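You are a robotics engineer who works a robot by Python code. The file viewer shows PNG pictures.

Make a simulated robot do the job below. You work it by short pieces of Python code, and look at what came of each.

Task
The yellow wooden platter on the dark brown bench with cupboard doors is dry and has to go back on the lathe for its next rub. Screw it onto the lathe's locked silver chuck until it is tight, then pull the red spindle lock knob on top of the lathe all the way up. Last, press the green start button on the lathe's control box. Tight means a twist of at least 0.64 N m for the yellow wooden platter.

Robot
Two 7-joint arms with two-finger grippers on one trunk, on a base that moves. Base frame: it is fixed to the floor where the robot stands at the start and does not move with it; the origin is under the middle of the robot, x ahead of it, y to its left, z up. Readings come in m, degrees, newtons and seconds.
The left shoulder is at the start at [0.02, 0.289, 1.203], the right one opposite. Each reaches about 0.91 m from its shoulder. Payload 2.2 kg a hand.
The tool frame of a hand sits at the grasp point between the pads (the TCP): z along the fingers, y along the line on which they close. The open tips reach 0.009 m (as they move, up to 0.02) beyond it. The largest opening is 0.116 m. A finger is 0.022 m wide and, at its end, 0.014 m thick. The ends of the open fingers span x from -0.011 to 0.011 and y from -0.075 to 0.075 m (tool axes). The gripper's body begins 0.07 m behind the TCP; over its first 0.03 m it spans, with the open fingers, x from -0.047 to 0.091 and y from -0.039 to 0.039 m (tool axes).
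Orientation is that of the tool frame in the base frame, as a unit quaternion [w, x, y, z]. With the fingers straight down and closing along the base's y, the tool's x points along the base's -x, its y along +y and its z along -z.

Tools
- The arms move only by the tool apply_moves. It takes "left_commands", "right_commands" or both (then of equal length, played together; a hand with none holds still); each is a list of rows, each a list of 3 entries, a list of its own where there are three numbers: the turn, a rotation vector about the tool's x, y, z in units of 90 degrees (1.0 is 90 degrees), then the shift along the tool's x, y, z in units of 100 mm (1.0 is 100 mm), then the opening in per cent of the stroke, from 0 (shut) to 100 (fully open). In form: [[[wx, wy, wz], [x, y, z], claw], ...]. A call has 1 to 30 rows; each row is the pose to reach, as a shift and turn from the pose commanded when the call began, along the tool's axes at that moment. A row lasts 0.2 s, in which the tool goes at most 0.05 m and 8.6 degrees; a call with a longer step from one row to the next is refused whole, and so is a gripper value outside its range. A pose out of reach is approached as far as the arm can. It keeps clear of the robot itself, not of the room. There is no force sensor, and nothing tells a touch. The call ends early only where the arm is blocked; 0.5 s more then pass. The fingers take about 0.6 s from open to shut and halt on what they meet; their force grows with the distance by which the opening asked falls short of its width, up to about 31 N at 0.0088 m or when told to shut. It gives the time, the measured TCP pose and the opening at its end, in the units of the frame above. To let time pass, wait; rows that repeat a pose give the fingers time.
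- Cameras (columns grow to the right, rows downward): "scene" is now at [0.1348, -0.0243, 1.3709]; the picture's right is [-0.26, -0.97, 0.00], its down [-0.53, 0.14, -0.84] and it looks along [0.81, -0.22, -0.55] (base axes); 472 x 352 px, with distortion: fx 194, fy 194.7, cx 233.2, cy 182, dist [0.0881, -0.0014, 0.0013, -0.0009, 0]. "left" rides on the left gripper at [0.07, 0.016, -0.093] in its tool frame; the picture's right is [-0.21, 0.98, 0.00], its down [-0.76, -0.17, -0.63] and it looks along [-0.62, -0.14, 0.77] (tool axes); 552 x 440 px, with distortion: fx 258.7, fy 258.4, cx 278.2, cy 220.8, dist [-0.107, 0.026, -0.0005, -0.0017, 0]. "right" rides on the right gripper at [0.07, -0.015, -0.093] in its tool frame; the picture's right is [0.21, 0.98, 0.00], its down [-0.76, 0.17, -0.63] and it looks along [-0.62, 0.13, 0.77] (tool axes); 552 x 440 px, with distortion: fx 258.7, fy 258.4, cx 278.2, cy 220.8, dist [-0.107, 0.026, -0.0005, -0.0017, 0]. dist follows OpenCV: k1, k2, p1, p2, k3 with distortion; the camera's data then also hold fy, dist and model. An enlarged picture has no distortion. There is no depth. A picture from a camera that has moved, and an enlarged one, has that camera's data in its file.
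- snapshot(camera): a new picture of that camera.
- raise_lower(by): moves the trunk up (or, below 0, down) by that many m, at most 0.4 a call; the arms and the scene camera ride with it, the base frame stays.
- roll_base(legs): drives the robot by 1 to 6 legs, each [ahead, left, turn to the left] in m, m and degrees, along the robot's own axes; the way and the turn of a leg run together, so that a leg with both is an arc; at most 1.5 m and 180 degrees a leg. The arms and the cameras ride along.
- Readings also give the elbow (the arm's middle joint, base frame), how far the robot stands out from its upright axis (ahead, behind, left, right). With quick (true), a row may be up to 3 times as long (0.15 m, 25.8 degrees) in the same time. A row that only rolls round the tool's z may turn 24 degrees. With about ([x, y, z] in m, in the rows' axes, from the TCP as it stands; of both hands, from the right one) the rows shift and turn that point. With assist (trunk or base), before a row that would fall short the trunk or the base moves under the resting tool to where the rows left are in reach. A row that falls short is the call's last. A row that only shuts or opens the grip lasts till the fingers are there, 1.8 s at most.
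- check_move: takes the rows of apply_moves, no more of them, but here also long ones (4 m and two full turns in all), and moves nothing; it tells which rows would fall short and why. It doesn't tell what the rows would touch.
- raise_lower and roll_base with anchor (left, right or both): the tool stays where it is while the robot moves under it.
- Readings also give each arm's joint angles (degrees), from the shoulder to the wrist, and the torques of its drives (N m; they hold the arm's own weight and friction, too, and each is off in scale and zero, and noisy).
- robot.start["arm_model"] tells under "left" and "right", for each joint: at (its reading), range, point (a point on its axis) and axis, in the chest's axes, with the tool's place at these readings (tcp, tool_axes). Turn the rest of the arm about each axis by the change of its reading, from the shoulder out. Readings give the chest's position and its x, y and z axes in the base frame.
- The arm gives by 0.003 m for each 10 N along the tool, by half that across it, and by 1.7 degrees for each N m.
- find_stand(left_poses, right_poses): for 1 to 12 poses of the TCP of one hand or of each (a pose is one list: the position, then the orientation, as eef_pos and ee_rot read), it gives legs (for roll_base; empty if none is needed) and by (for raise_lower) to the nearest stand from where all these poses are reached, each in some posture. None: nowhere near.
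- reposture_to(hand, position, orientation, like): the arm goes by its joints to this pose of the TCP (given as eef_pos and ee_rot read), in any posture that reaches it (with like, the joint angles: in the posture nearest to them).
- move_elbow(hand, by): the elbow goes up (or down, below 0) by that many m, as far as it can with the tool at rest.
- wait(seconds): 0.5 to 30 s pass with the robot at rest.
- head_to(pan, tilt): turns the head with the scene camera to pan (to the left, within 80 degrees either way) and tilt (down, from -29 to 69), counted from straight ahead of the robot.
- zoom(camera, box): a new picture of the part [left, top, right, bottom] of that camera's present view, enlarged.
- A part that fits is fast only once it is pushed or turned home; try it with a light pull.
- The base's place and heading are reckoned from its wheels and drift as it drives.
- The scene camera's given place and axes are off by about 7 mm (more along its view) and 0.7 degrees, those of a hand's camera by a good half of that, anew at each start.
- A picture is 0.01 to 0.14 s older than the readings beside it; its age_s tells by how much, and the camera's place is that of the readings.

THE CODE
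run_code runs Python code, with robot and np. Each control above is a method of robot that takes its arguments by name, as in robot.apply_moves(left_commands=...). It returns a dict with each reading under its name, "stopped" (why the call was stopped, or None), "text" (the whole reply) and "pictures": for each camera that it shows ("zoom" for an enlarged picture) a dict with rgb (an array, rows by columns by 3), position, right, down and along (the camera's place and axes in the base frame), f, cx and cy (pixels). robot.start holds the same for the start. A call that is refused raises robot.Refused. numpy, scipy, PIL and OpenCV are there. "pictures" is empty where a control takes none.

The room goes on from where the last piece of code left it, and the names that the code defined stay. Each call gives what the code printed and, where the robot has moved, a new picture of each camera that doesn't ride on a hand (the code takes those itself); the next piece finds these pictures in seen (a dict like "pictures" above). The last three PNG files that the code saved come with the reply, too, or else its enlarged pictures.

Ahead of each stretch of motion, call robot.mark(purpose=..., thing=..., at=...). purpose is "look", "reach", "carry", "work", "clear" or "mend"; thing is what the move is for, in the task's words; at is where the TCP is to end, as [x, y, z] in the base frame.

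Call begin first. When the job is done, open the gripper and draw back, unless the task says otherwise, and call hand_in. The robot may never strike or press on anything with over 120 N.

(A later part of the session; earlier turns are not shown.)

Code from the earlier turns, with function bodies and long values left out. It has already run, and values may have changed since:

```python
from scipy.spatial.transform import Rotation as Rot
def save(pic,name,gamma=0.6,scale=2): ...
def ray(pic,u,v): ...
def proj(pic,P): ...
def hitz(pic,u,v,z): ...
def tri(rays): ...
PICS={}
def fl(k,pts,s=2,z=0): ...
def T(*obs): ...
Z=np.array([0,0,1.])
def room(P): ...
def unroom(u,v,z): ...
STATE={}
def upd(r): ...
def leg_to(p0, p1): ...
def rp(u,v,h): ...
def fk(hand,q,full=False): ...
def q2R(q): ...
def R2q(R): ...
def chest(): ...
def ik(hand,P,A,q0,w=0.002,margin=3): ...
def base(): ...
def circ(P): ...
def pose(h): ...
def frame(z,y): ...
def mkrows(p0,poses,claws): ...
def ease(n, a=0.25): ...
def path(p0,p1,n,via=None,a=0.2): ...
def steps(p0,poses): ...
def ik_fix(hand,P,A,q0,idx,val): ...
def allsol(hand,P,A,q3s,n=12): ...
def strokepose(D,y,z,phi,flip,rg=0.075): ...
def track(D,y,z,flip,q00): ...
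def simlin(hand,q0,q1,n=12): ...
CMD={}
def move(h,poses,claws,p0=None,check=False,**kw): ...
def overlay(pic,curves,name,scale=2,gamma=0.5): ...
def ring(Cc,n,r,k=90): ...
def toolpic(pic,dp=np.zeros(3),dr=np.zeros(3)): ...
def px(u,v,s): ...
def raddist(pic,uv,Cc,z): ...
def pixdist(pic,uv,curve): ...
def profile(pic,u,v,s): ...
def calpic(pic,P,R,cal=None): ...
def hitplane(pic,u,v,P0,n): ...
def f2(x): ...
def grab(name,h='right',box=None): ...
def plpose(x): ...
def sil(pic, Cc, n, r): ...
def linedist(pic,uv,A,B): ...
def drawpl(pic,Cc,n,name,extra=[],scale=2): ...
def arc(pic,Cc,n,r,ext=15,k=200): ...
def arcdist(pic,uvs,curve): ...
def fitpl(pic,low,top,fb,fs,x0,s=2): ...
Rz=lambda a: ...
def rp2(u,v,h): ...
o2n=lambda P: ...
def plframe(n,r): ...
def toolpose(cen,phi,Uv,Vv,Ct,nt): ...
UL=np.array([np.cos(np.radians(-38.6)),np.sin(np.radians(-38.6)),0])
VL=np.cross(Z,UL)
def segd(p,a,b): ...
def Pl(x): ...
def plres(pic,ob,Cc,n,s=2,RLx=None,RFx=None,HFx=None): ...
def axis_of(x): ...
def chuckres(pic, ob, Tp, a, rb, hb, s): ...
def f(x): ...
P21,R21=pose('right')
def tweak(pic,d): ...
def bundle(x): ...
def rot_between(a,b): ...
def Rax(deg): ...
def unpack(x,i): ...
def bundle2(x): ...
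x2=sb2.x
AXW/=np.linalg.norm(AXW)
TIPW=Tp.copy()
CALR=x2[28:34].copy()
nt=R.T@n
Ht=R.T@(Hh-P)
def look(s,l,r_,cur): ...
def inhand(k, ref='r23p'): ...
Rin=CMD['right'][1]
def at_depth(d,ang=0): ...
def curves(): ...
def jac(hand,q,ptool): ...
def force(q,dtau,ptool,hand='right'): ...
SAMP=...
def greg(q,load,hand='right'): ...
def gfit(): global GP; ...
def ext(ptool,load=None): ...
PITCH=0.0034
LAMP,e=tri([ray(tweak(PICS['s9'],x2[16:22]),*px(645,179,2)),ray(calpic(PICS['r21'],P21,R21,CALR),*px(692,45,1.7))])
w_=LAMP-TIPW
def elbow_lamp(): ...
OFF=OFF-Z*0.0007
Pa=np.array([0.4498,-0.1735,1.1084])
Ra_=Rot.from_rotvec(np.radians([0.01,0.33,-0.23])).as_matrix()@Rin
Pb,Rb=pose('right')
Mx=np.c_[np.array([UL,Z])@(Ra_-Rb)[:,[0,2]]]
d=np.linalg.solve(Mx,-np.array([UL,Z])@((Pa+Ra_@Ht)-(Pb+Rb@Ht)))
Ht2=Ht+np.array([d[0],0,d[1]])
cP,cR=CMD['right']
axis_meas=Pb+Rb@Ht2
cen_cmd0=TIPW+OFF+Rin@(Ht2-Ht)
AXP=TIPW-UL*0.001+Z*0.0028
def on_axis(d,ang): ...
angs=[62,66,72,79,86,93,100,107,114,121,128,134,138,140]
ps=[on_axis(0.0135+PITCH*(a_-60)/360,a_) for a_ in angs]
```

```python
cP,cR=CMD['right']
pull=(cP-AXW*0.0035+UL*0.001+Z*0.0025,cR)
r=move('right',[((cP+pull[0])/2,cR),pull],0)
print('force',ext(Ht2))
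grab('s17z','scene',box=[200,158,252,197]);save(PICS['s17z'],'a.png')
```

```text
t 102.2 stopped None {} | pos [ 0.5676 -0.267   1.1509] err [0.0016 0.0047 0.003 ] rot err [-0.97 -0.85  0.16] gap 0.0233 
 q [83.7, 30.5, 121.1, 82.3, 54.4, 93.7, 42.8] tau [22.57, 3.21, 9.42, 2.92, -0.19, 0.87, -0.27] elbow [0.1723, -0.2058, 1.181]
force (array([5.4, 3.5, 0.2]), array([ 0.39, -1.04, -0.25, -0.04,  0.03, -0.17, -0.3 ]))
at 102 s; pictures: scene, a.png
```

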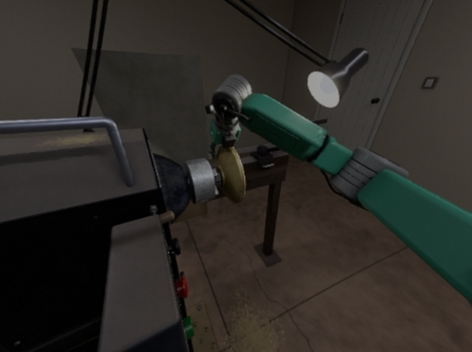

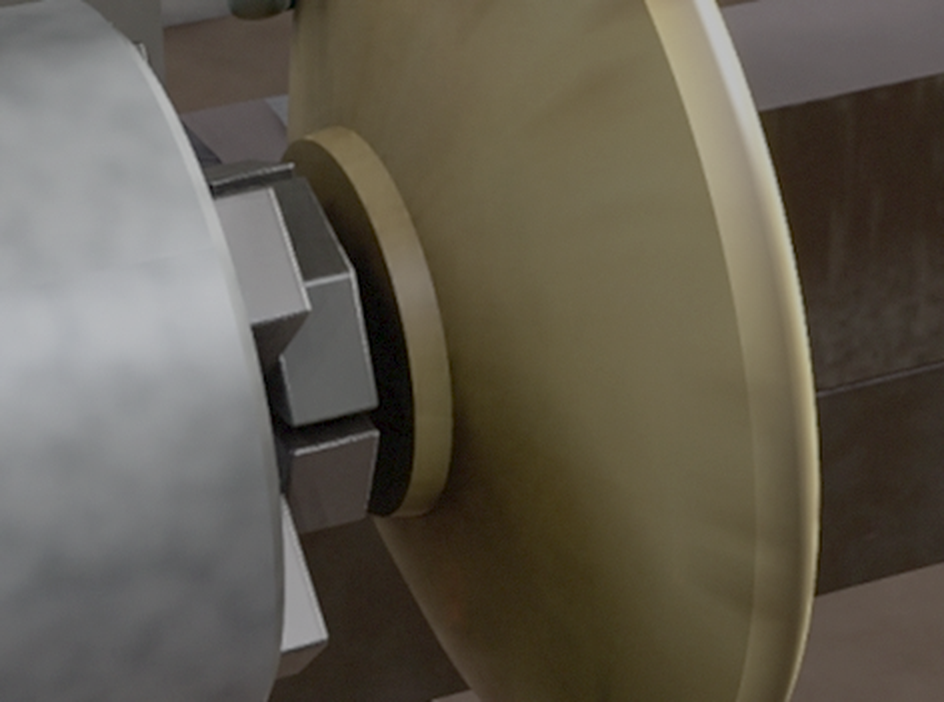

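```python
Pc3,Rc3=pose('right')
sts=[(Pa,Ra_),(Pb,Rb),(Pc3,Rc3)];Bm=np.array([UL,Z]);A=[];b=[]
for P_,R_ in sts: A.append(np.c_[Bm@R_[:,[0,2]],-np.eye(2)]);b.append(-Bm@(P_+R_[:,1]*Ht[1]-TIPW))
sol=np.linalg.lstsq(np.vstack(A),np.concatenate(b),rcond=None)[0];print('Ht xz, axis uz',sol,Ht,Ht2,(np.vstack(A)@sol-np.concatenate(b)))
Ht3=np.array([sol[0],Ht[1],sol[1]])
print('depths',[round((P_+R_@Ht3-TIPW)@AXW,4) for P_,R_ in sts],'normals',[[round(float((R_@nt)@e_),4) for e_ in(UL,Z)] for P_,R_ in sts],'AX',AXW@UL,AXW[2])
AXP=TIPW+UL*sol[2]+Z*sol[3]
UA=np.cross(AXW,Z);UA/=np.linalg.norm(UA);ZA=np.cross(UA,AXW)
def crank(psi,phi,r_,d):
    # fingertip pinch at angle psi (0 = near side, + up) and radius r_, hand pointing along phi; d depth of the hole's mouth on the screw
    p,f_=np.radians(psi),np.radians(phi)
    tip=AXP+AXW*(d-0.0311+0.002)+r_*(-np.cos(p)*UA+np.sin(p)*ZA)
    zt=np.cos(f_)*UA-np.sin(f_)*ZA;R_=frame(zt,-AXW)
    return tip-zt*0.018,R_
tipn=Pc3+Rc3@np.array([0,0,0.018]);w_=tipn-AXP;psi0=np.degrees(np.arctan2(w_@ZA,-w_@UA));r0=np.hypot(w_@ZA,w_@UA);phi0=np.degrees(np.arctan2(-Rc3[:,2]@ZA,Rc3[:,2]@UA));print(psi0,phi0,r0,w_@AXW+0.0291)
DEP=float(w_@AXW+0.0291)
def backswing(psi0,phi0,r0,psi1,phi1,r1,d,n):
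    out=[]
    for s in ease(n,0.15):
        rr=r0+(r1-r0)*s+(0.083-(r0+(r1-r0)*s))*min(1,np.sin(np.pi*s)*2.5)
        out.append(crank(psi0+(psi1-psi0)*s,phi0+(phi1-phi0)*s,rr,d))
    return out
ps=backswing(psi0,phi0,r0,-110,-58,0.066,DEP,20);print(steps((Pc3,Rc3),ps))
t=move('right',[(Pc3,Rc3)]+ps,40,check=True)
```

```text
Ht xz, axis uz [-0.0833  0.0044 -0.0004  0.0045] [-0.086  -0.0306 -0.0006] [-0.0827 -0.0306  0.0028] [-0.0005  0.0005  0.0003 -0.001   0.0002  0.0005]
depths [np.float64(0.0126), np.float64(0.0117), np.float64(0.015)] normals [[-0.0178, 0.0054], [-0.006, 0.0053], [-0.0111, 0.0056]] AX 0.013828841017809087 -0.0018424385335431906
155.34416337842953 56.7873091994303 0.08431004720563652 0.012614896635273102
(np.float64(0.023426246878653165), np.float64(6.412698837957016))
every row is in reach
at 102 s; pictures: scene
```

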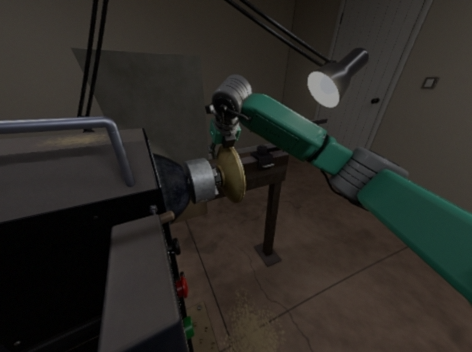

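```python
DEP=0.0155
ps=backswing(psi0,phi0,r0,-110,-58,0.068,DEP,20)
ps[0]=(ps[0][0]-AXW*0.002,ps[0][1]);ps[1]=(ps[1][0]-AXW*0.001,ps[1][1])
robot.mark(purpose="reach",thing="yellow wooden platter (new hold on the rim)",at=[float(v) for v in ps[-1][0]])
hold=(Pc3,Rc3)
r=move('right',[hold,hold]+ps,[0]+[42]*21)
print('force',ext([0,0,0.018]))
grab('s18z','scene',box=[200,158,252,197]);grab('s18','scene',box=[170,120,310,225]);grab('r29p','right',box=[100,0,420,290])
save(PICS['s18z'],'a.png');save(PICS['s18'],'b.png');save(PICS['r29p'],'c.png',gamma=0.7)
```

```text
t 107.9 stopped None {} | pos [ 0.5282 -0.2303  1.0219] err [0.0001 0.0013 0.0004] rot err [-0.32  0.28 -0.12] gap 0.0476 
 q [50.4, 28.0, 98.9, 66.9, -98.4, 87.9, 140.6] tau [20.81, 2.48, 7.94, 4.15, -0.45, 0.51, -0.09] elbow [0.1336, -0.1528, 0.993]
force (array([0.4, 0.1, 0.1]), array([-0.38, -0.27,  0.34,  0.15,  0.02,  0.  , -0.04]))
at 108 s; pictures: scene, a.png, b.png, c.png
```

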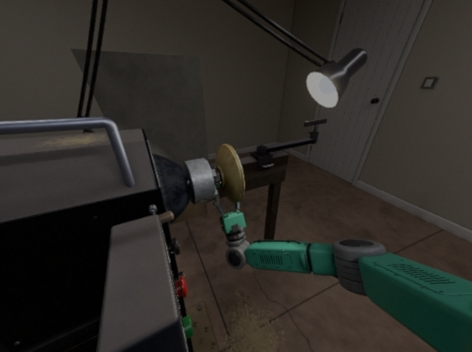

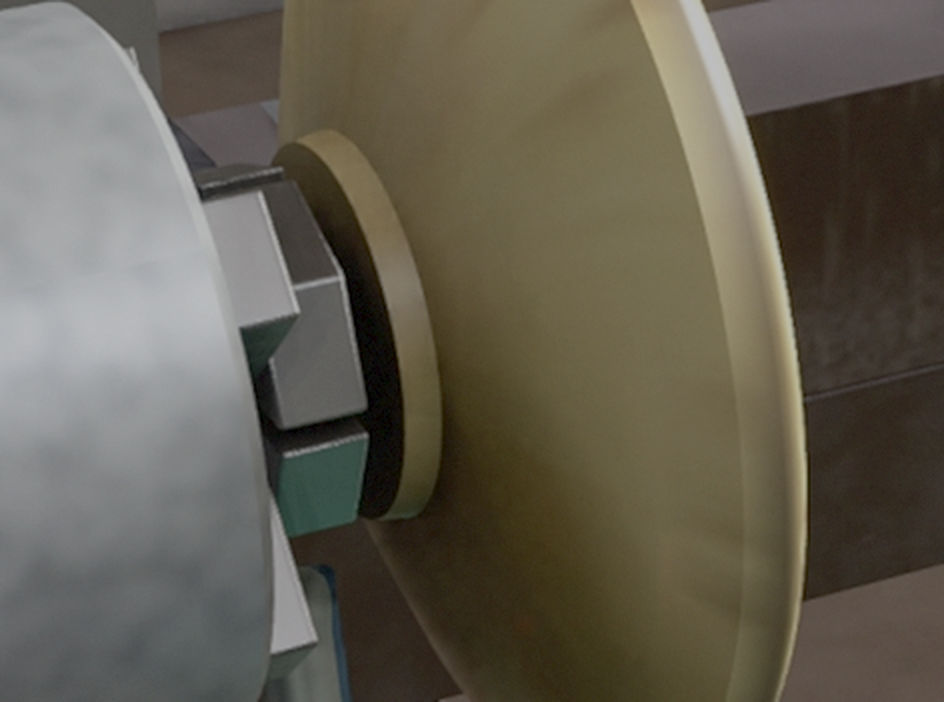

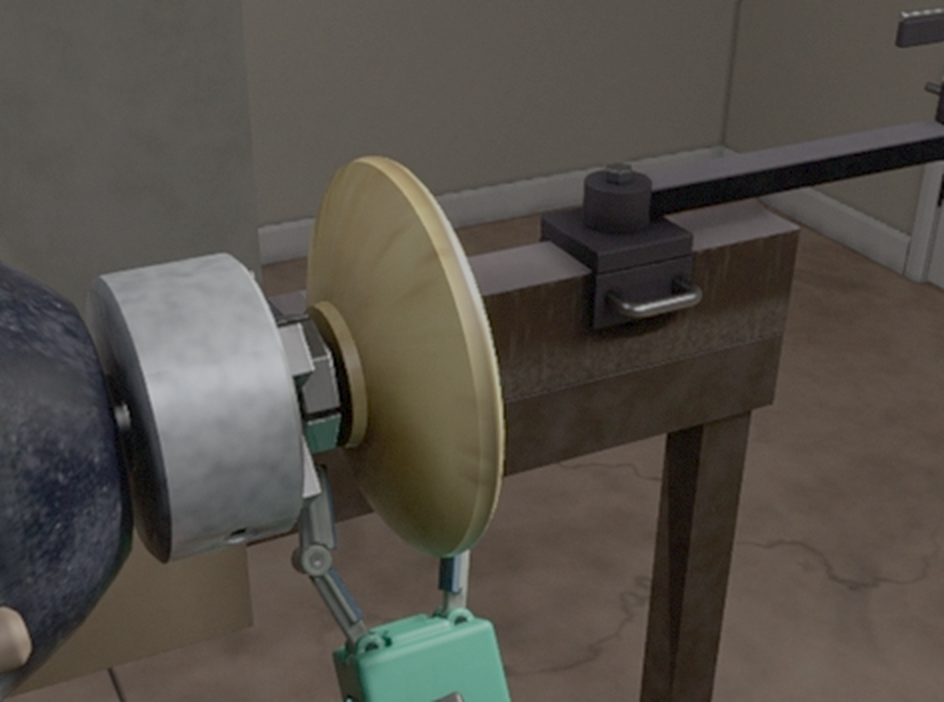

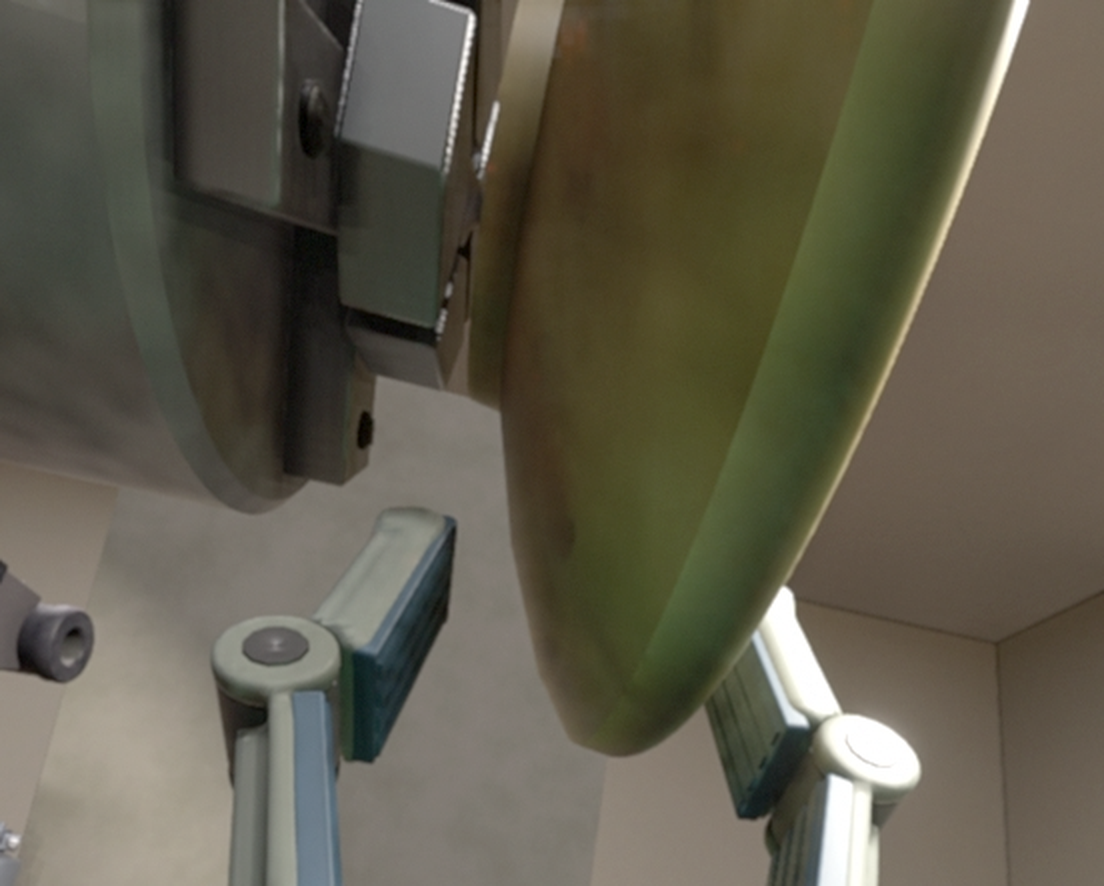

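```python
RL,RF,HF=0.0935,0.033,-0.0311
CALF=np.array([0.0,0.0039,-0.003,0.0017,-0.0037,0.0014])
tp=toolpic(PICS['r29p'],CALF[:3],CALF[3:])
P,R=pose('right');c0=R.T@(AXP+AXW*(DEP-0.0311)-P)
s3=fitpl(tp,[(878,2),(830,160),(780,320),(720,480),(670,610),(635,685)],[(1025,10),(940,255),(850,465),(770,610),(680,730)],[(517,2),(490,140),(470,270)],[(485,402)],np.r_[c0,0,0])
print(c0,s3.x,s3.fun.round(1));Cc,n=plpose(s3.x);drawpl(tp,Cc,n,'a.png')
tipt=np.array([0,0,0.018]);print('tip h',(tipt-Cc)@n,'r',np.linalg.norm(np.cross(tipt-Cc,n)),'depth',(P+R@Cc-AXP)@AXW+0.0311)
# jaw corner at the silhouette -> its height under the foot
o,d=ray(tp,*px(443,386,2));o2,d2=ray(tp,*px(469,395,2))
for oo,dd in((o,d),(o2,d2)):
    w=oo-Cc;wp=w-n*(w@n);dp=dd-n*(dd@n);t=-(wp@dp)/(dp@dp);Q=oo+t*dd-Cc;print('h',Q@n,'r',np.linalg.norm(np.cross(Q,n)))
```

```text
[0.0528 0.0037 0.0599] [ 0.049   0.0042  0.0626 -0.0269  0.0175] [-0.8  0.1 -0.3  1.3 -0.1 -1.1  0.7  0.3  0.2  0.7 -0.9 -0.4  0.   0.9
 -0.5]
tip h -0.003702430779688367 r 0.06631104717427587 depth 0.014927433261270405
h -0.0367257918680354 r 0.03174103235974705
h -0.03151983133229858 r 0.03224508884673968
at 108 s; pictures: a.png
```

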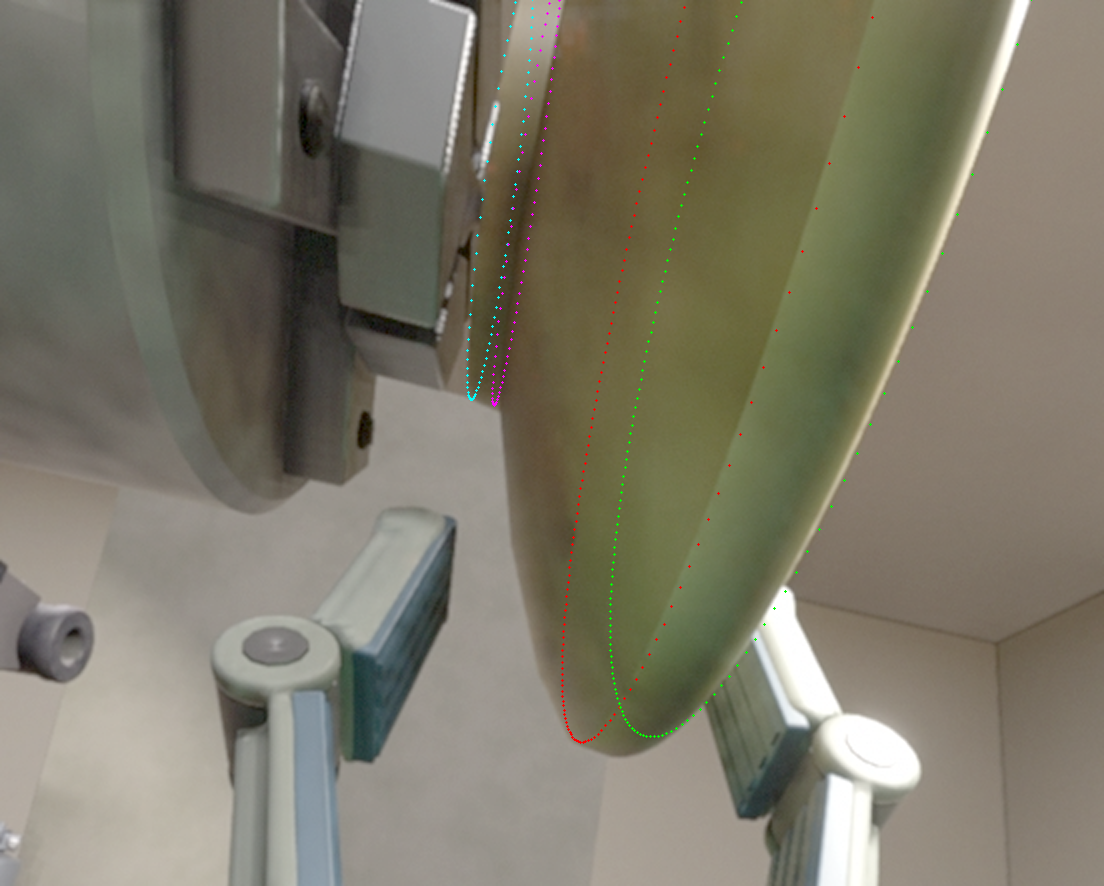

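```python
SAMP.append((STATE['right_joint angles'],STATE['right_joint torques'],None))
PITCH=0.004
def stroke(psi0,phi0,psi1,phi1,r_,d0,n,a=0.15):
    return [crank(psi0+(psi1-psi0)*s,phi0+(phi1-phi0)*s,r_,d0+PITCH*(psi1-psi0)*s/360) for s in ease(n,a)]
ps=stroke(-110,-58,120,58,0.068,DEP-0.0003,22);print(steps(CMD['right'],ps))
robot.mark(purpose="work",thing="yellow wooden platter: screw it onto the chuck",at=[float(v) for v in ps[-1][0]])
t=move('right',[CMD['right']]+ps,0,check=True)
if 'every row' in t:
    r=move('right',[CMD['right']]+ps,0)
    print('force',ext([0,0,0.018]),'lamp',elbow_lamp())
    grab('s19z','scene',box=[200,158,252,197]);grab('s19','scene',box=[170,90,330,210]);grab('r30p','right',box=[100,100,420,380])
    save(PICS['s19z'],'a.png');save(PICS['s19'],'b.png');save(PICS['r30p'],'c.png',gamma=0.7)
```

```text
(np.float64(0.01573878235255458), np.float64(5.910143584993072))
every row is in reach
t 113.5 stopped None {} | pos [ 0.5352 -0.2367  1.1781] err [-0.0028 -0.0003  0.0033] rot err [-0.32 -0.1   0.02] gap 0.0275 
 q [87.2, 34.1, 119.3, 90.3, 60.6, 97.5, 47.5] tau [17.28, -2.47, 6.41, 2.98, 0.64, -0.8, -0.06] elbow [0.1542, -0.2164, 1.2043]
force (array([-1. , -4.5,  8. ]), array([ 0.03, -0.07,  0.39, -0.79,  0.11, -0.01, -0.07])) lamp 0.195
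at 114 s; pictures: scene, a.png, b.png, c.png
```

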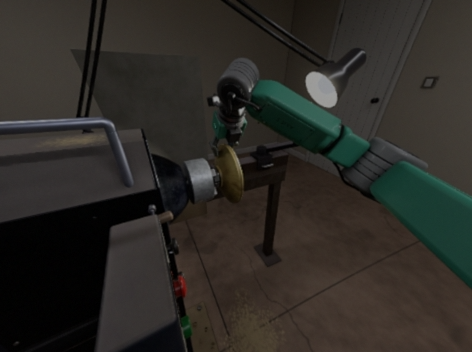

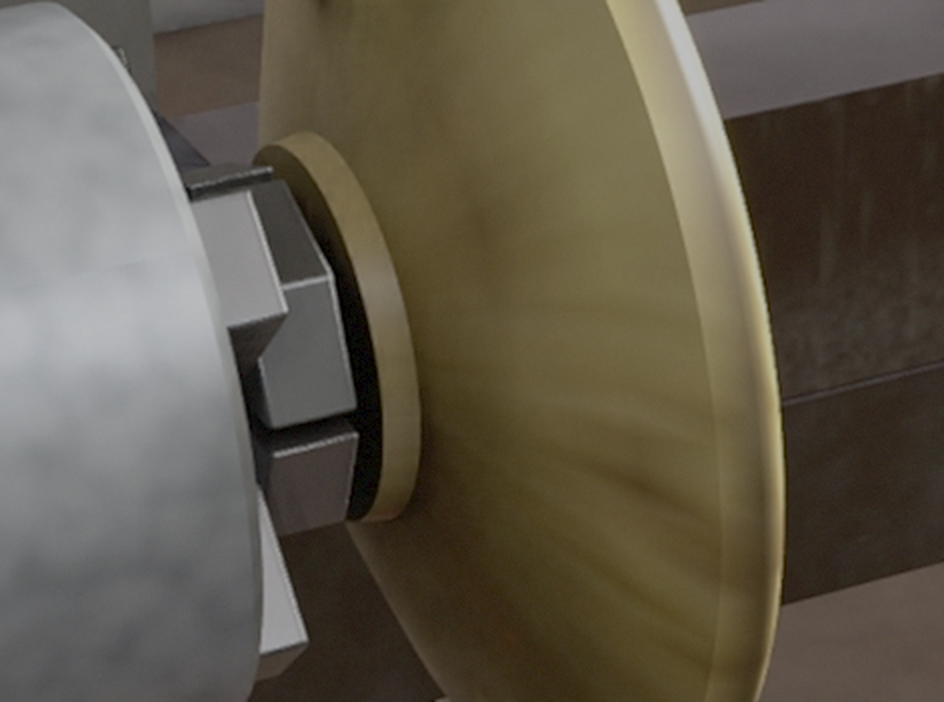

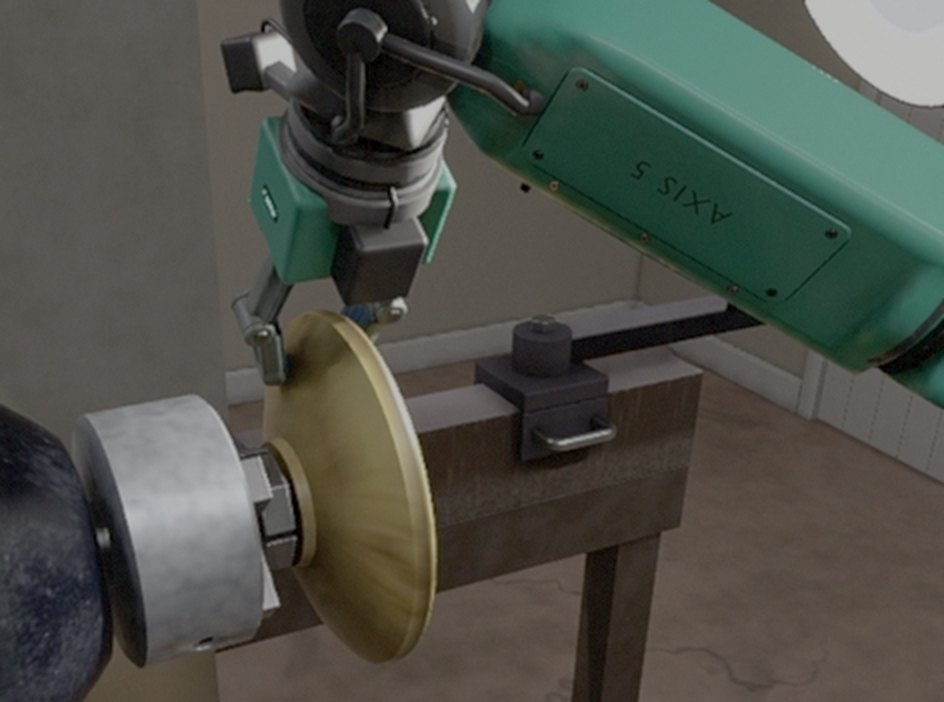

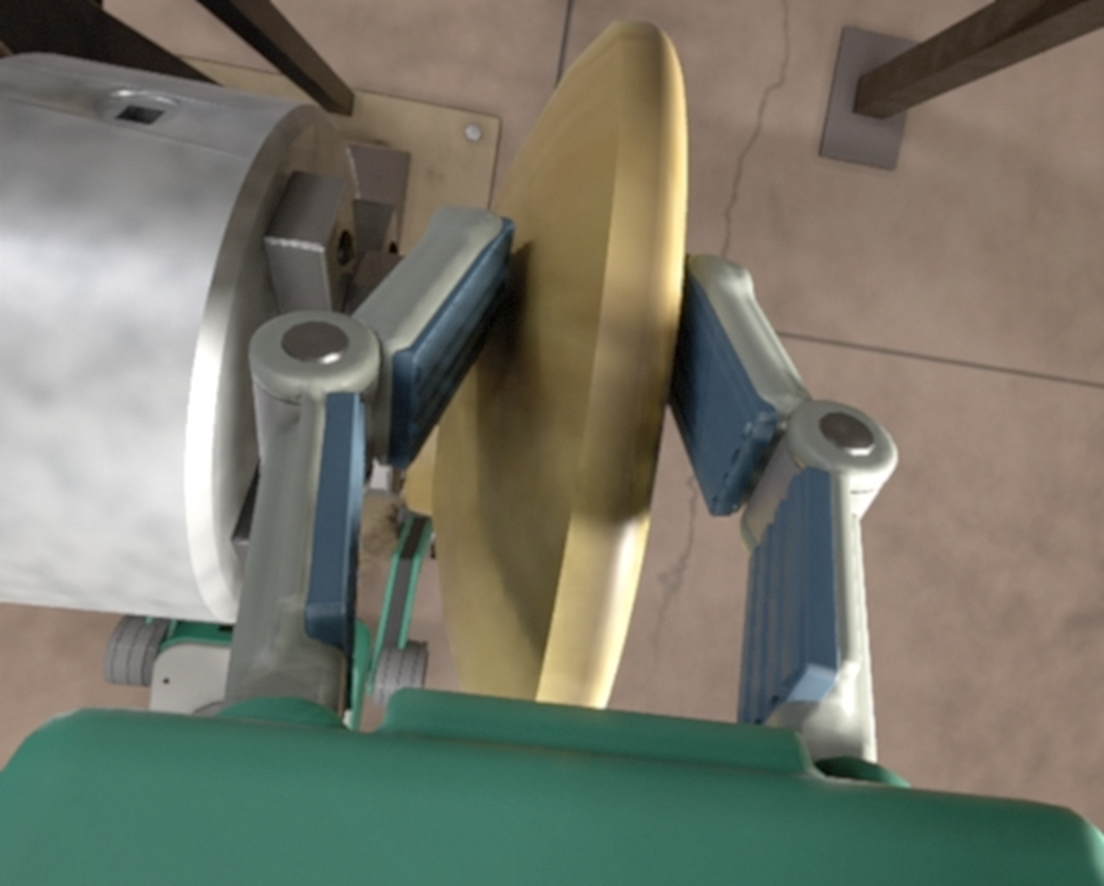

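```python
def where():
    P,R=pose('right');w_=P+R@np.array([0,0,0.018])-AXP
    return np.degrees(np.arctan2(w_@ZA,-w_@UA)),np.degrees(np.arctan2(-R[:,2]@ZA,R[:,2]@UA)),np.hypot(w_@ZA,w_@UA),w_@AXW+0.0291
def twist():
    psi,phi,r_,d=where();F,res=ext([0,0,0.018]);p=np.radians(psi)
    ft=F[0]*np.sin(p)+F[2]*np.cos(p);fr=-F[0]*np.cos(p)+F[2]*np.sin(p)
    return dict(psi=round(psi,1),phi=round(phi,1),r=round(r_,4),d=round(d,4),F=F,ft=round(ft,1),fr=round(fr,1),Nm=round(-ft*r_,2),res=res)
print(twist())
PITCH=0.0034;DEP=0.0155+0.0018
psi0,phi0,r0,_=where();hold=pose('right')
ps=backswing(psi0,phi0,r0,-110,-58,0.068,DEP,19);print(steps(hold,ps))
robot.mark(purpose="reach",thing="yellow wooden platter (new hold on the rim)",at=[float(v) for v in ps[-1][0]])
r=move('right',[hold,hold]+ps,[0]+[42]*20)
print(twist())
grab('s20z','scene',box=[200,158,252,197]);grab('r31p','right',box=[100,0,420,290]);grab('r31z','right',box=[190,50,290,150]);
save(PICS['s20z'],'a.png');save(PICS['r31p'],'b.png',gamma=0.7);save(PICS['r31z'],'c.png',gamma=0.7)
```

```text
{'psi': np.float64(117.3), 'phi': np.float64(57.7), 'r': np.float64(0.07), 'd': np.float64(0.0157), 'F': array([-1. , -4.5,  8. ]), 'ft': np.float64(-4.6), 'fr': np.float64(6.7), 'Nm': np.float64(0.32), 'res': array([ 0.03, -0.07,  0.39, -0.79,  0.11, -0.01, -0.07])}
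(np.float64(0.021455527532812598), np.float64(6.80561312137808))
t 118.6 stopped None {} | pos [ 0.5286 -0.2281  1.0227] err [-0.0006  0.0021  0.0012] rot err [-0.68  0.15  0.09] gap 0.0475 
 q [52.8, 28.1, 94.4, 66.9, -95.6, 90.4, 140.2] tau [20.1, 2.69, 8.23, 3.9, -0.32, 0.36, -0.17] elbow [0.1379, -0.1558, 1.0022]
{'psi': np.float64(-108.9), 'phi': np.float64(-58.3), 'r': np.float64(0.0662), 'd': np.float64(0.0187), 'F': array([0.1, 0.3, 0.9]), 'ft': np.float64(-0.4), 'fr': np.float64(-0.8), 'Nm': np.float64(0.03), 'res': array([ 0.09, -0.49, -0.07, -0.23,  0.02,  0.04,  0.04])}
at 119 s; pictures: scene, a.png, b.png, c.png
```

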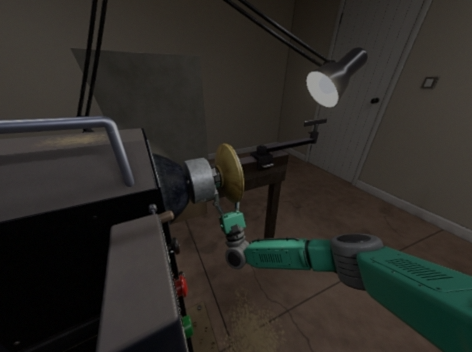

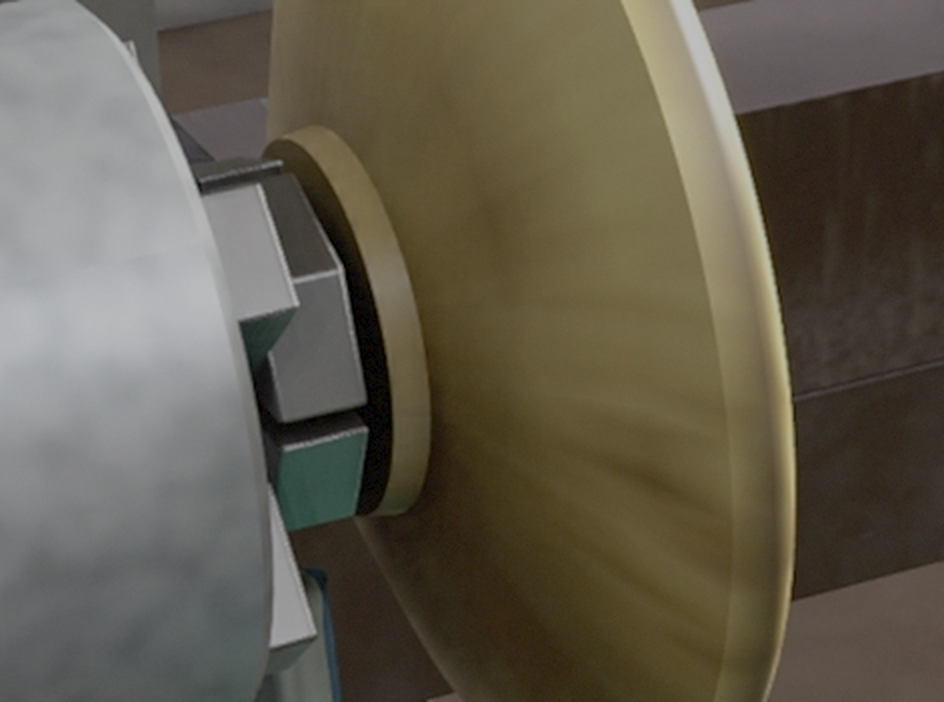

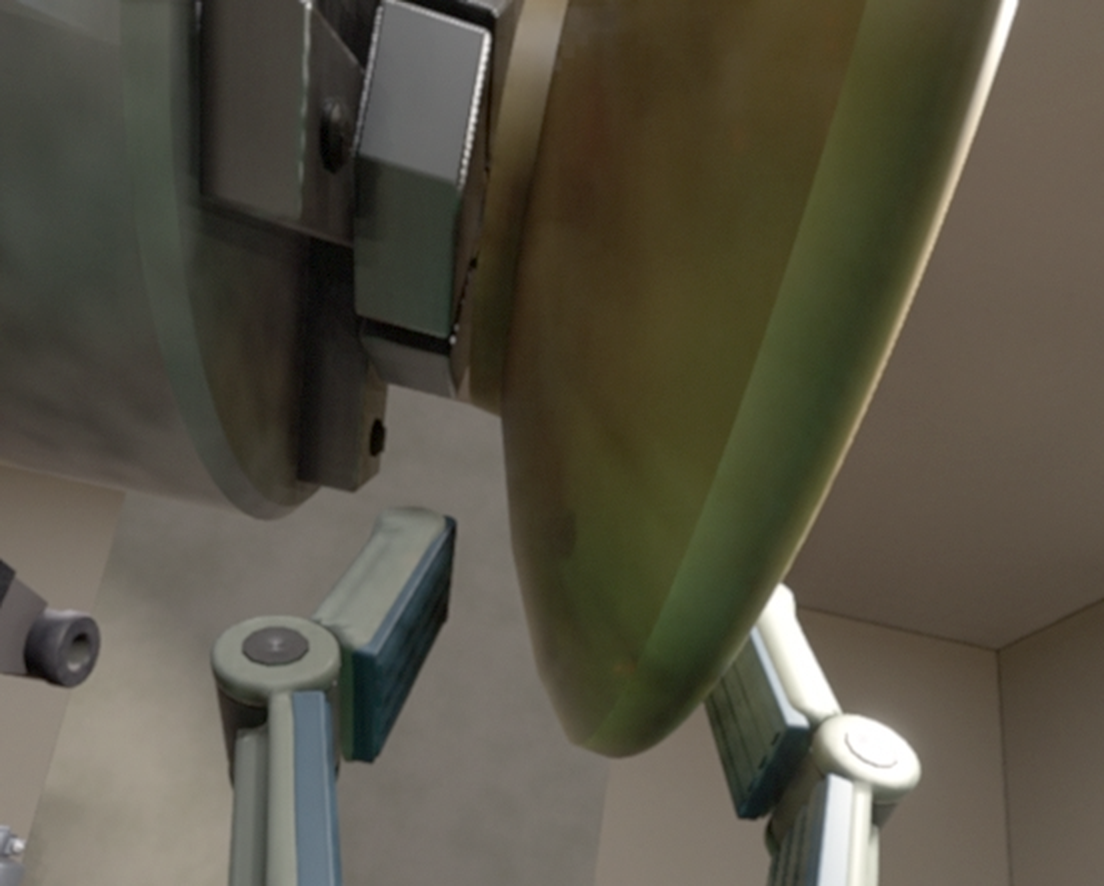

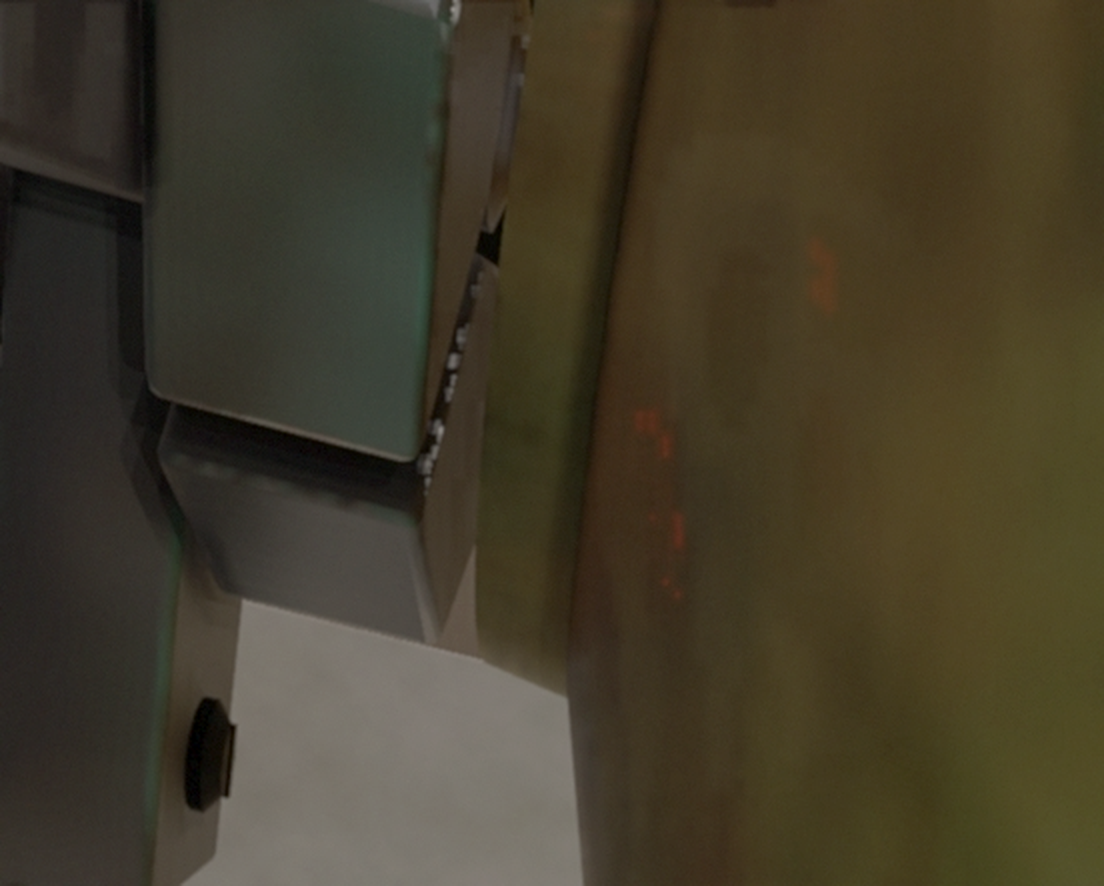

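```python
SAMP.append((STATE['right_joint angles'],STATE['right_joint torques'],None))
PITCH=0.0036
def lin(psi): return -58+(psi+110)*116/230
ps=stroke(-110,-58,60,lin(60),0.068,DEP-0.0005,17)
robot.mark(purpose="work",thing="yellow wooden platter: screw it onto the chuck",at=[float(v) for v in crank(120,58,0.068,DEP+0.002)[0]])
r=move('right',[CMD['right']]+ps,0)
print(twist())
grab('s21z','scene',box=[200,158,252,197]);grab('r32p','right',box=[100,0,420,290])
save(PICS['s21z'],'a.png');save(PICS['r32p'],'b.png',gamma=0.7)
```

```text
t 123.2 stopped None {} | pos [ 0.478  -0.1892  1.1704] err [-0.0029 -0.0006  0.0025] rot err [-0.51  0.5  -0.26] gap 0.0254 
 q [77.0, 47.6, 117.2, 125.5, 32.8, 88.8, 66.4] tau [17.02, -3.18, 9.34, 2.72, -0.55, -2.4, 0.1] elbow [0.0688, -0.2354, 1.1551]
{'psi': np.float64(59.6), 'phi': np.float64(27.8), 'r': np.float64(0.0711), 'd': np.float64(0.016), 'F': array([-3.1, -8.4,  0.5]), 'ft': np.float64(-2.4), 'fr': np.float64(2.0), 'Nm': np.float64(0.17), 'res': array([ 0.47,  0.03, -0.08, -0.14,  0.04,  0.  , -0.23])}
at 123 s; pictures: scene, a.png, b.png
```

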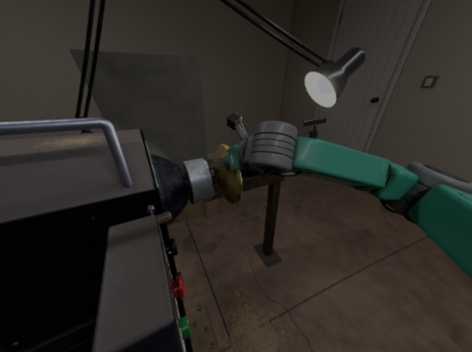

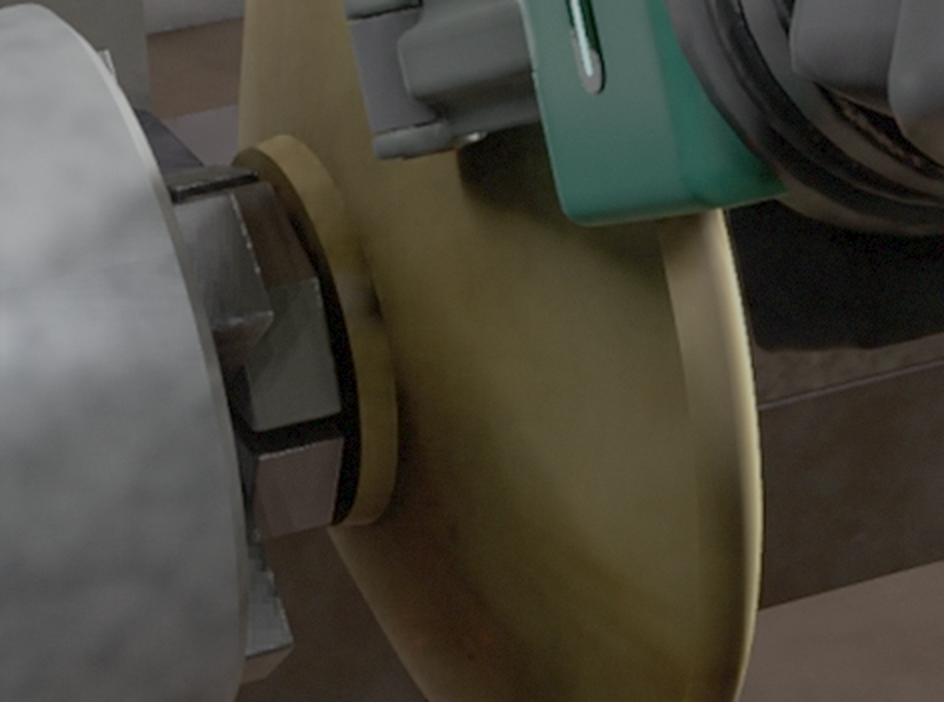

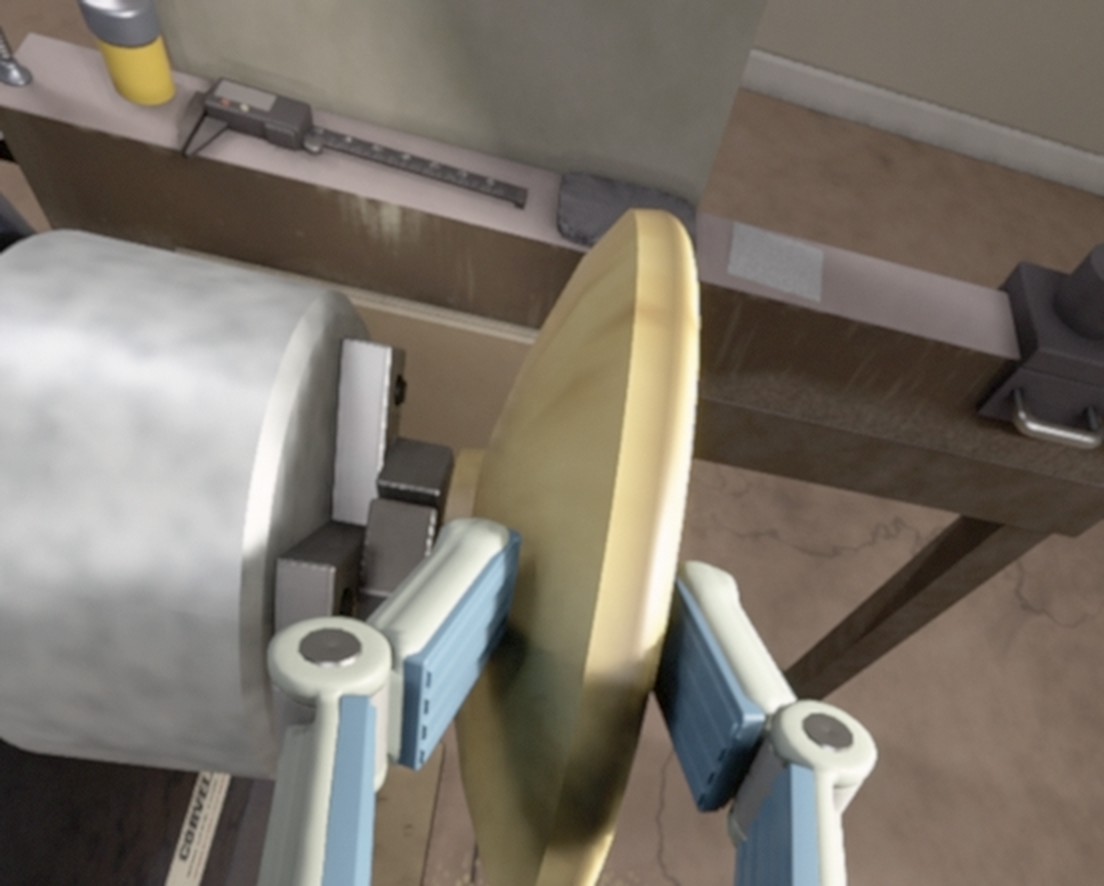

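```python
ps=stroke(60,lin(60),122,59,0.069,0.0165,8,a=0.25)
r=move('right',ps,0)
print(twist(),elbow_lamp())
grab('s22z','scene',box=[200,158,252,197]);save(PICS['s22z'],'a.png')
```

```text
t 125.3 stopped None {} | pos [ 0.5366 -0.237   1.184 ] err [-0.0032  0.0017  0.0094] rot err [-0.6  -0.35  0.32] gap 0.0254 
 q [87.9, 33.3, 119.2, 88.7, 61.1, 97.9, 46.6] tau [12.67, -2.52, 3.68, 2.31, 1.94, 0.44, -0.14] elbow [0.1584, -0.2132, 1.2053]
{'psi': np.float64(116.0), 'phi': np.float64(58.3), 'r': np.float64(0.0757), 'd': np.float64(0.0164), 'F': array([ 3.3, -4.1, 15.5]), 'ft': np.float64(-3.8), 'fr': np.float64(15.4), 'Nm': np.float64(0.29), 'res': array([-0.14, -0.03,  0.12, -0.  , -0.  ,  0.  ,  0.01])} 0.194
at 125 s; pictures: scene, a.png
```

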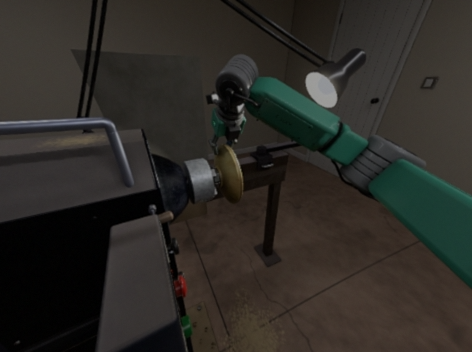

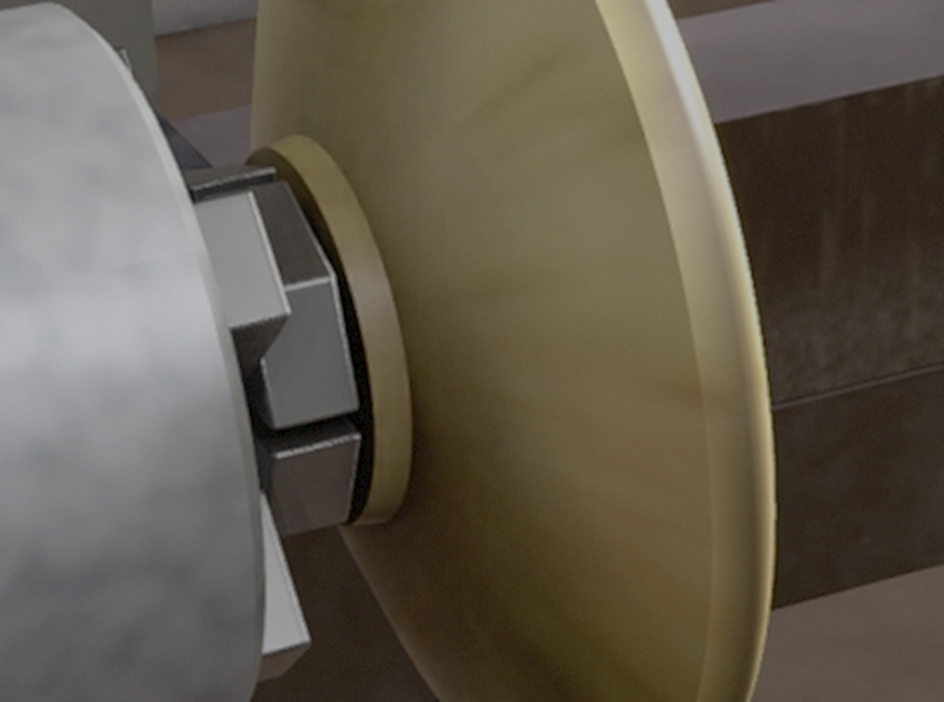

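```python
psi0,phi0,r0,d0=where();hold=pose('right')
ps=[]
for s in ease(19,0.15):
    rr=r0+(0.067-r0)*s;rr+=(0.082-rr)*min(1,np.sin(np.pi*s)*2.5)
    ps.append(crank(psi0+(-58-psi0)*s,phi0+(-58-phi0)*s,rr,d0+(0.0183-d0)*s))
print(steps(hold,ps))
robot.mark(purpose="reach",thing="yellow wooden platter (new hold on the rim)",at=[float(v) for v in ps[-1][0]])
r=move('right',[hold,hold]+ps,[0]+[42]*20)
print(twist())
grab('r33p','right',box=[100,0,420,290]);grab('r33z','right',box=[180,70,280,170]);
save(PICS['r33p'],'b.png',gamma=0.7);save(PICS['r33z'],'c.png',gamma=0.6)
```

```text
(np.float64(0.017278239633805578), np.float64(6.842699513026845))
t 130.1 stopped None {} | pos [ 0.484  -0.1916  1.0291] err [-0.0004  0.0005  0.0005] rot err [-0.82  0.2   0.02] gap 0.0474 
 q [50.3, 35.0, 93.1, 82.4, -96.6, 92.3, 131.4] tau [18.5, 3.32, 8.6, 4.66, -0.41, 0.29, -0.18] elbow [0.0936, -0.1711, 1.0023]
{'psi': np.float64(-57.2), 'phi': np.float64(-58.4), 'r': np.float64(0.0669), 'd': np.float64(0.0186), 'F': array([-0.1,  0. ,  0.4]), 'ft': np.float64(0.3), 'fr': np.float64(-0.3), 'Nm': np.float64(-0.02), 'res': array([-0.1 , -0.43,  0.11, -0.32, -0.01,  0.02,  0.05])}
at 130 s; pictures: scene, b.png, c.png
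```

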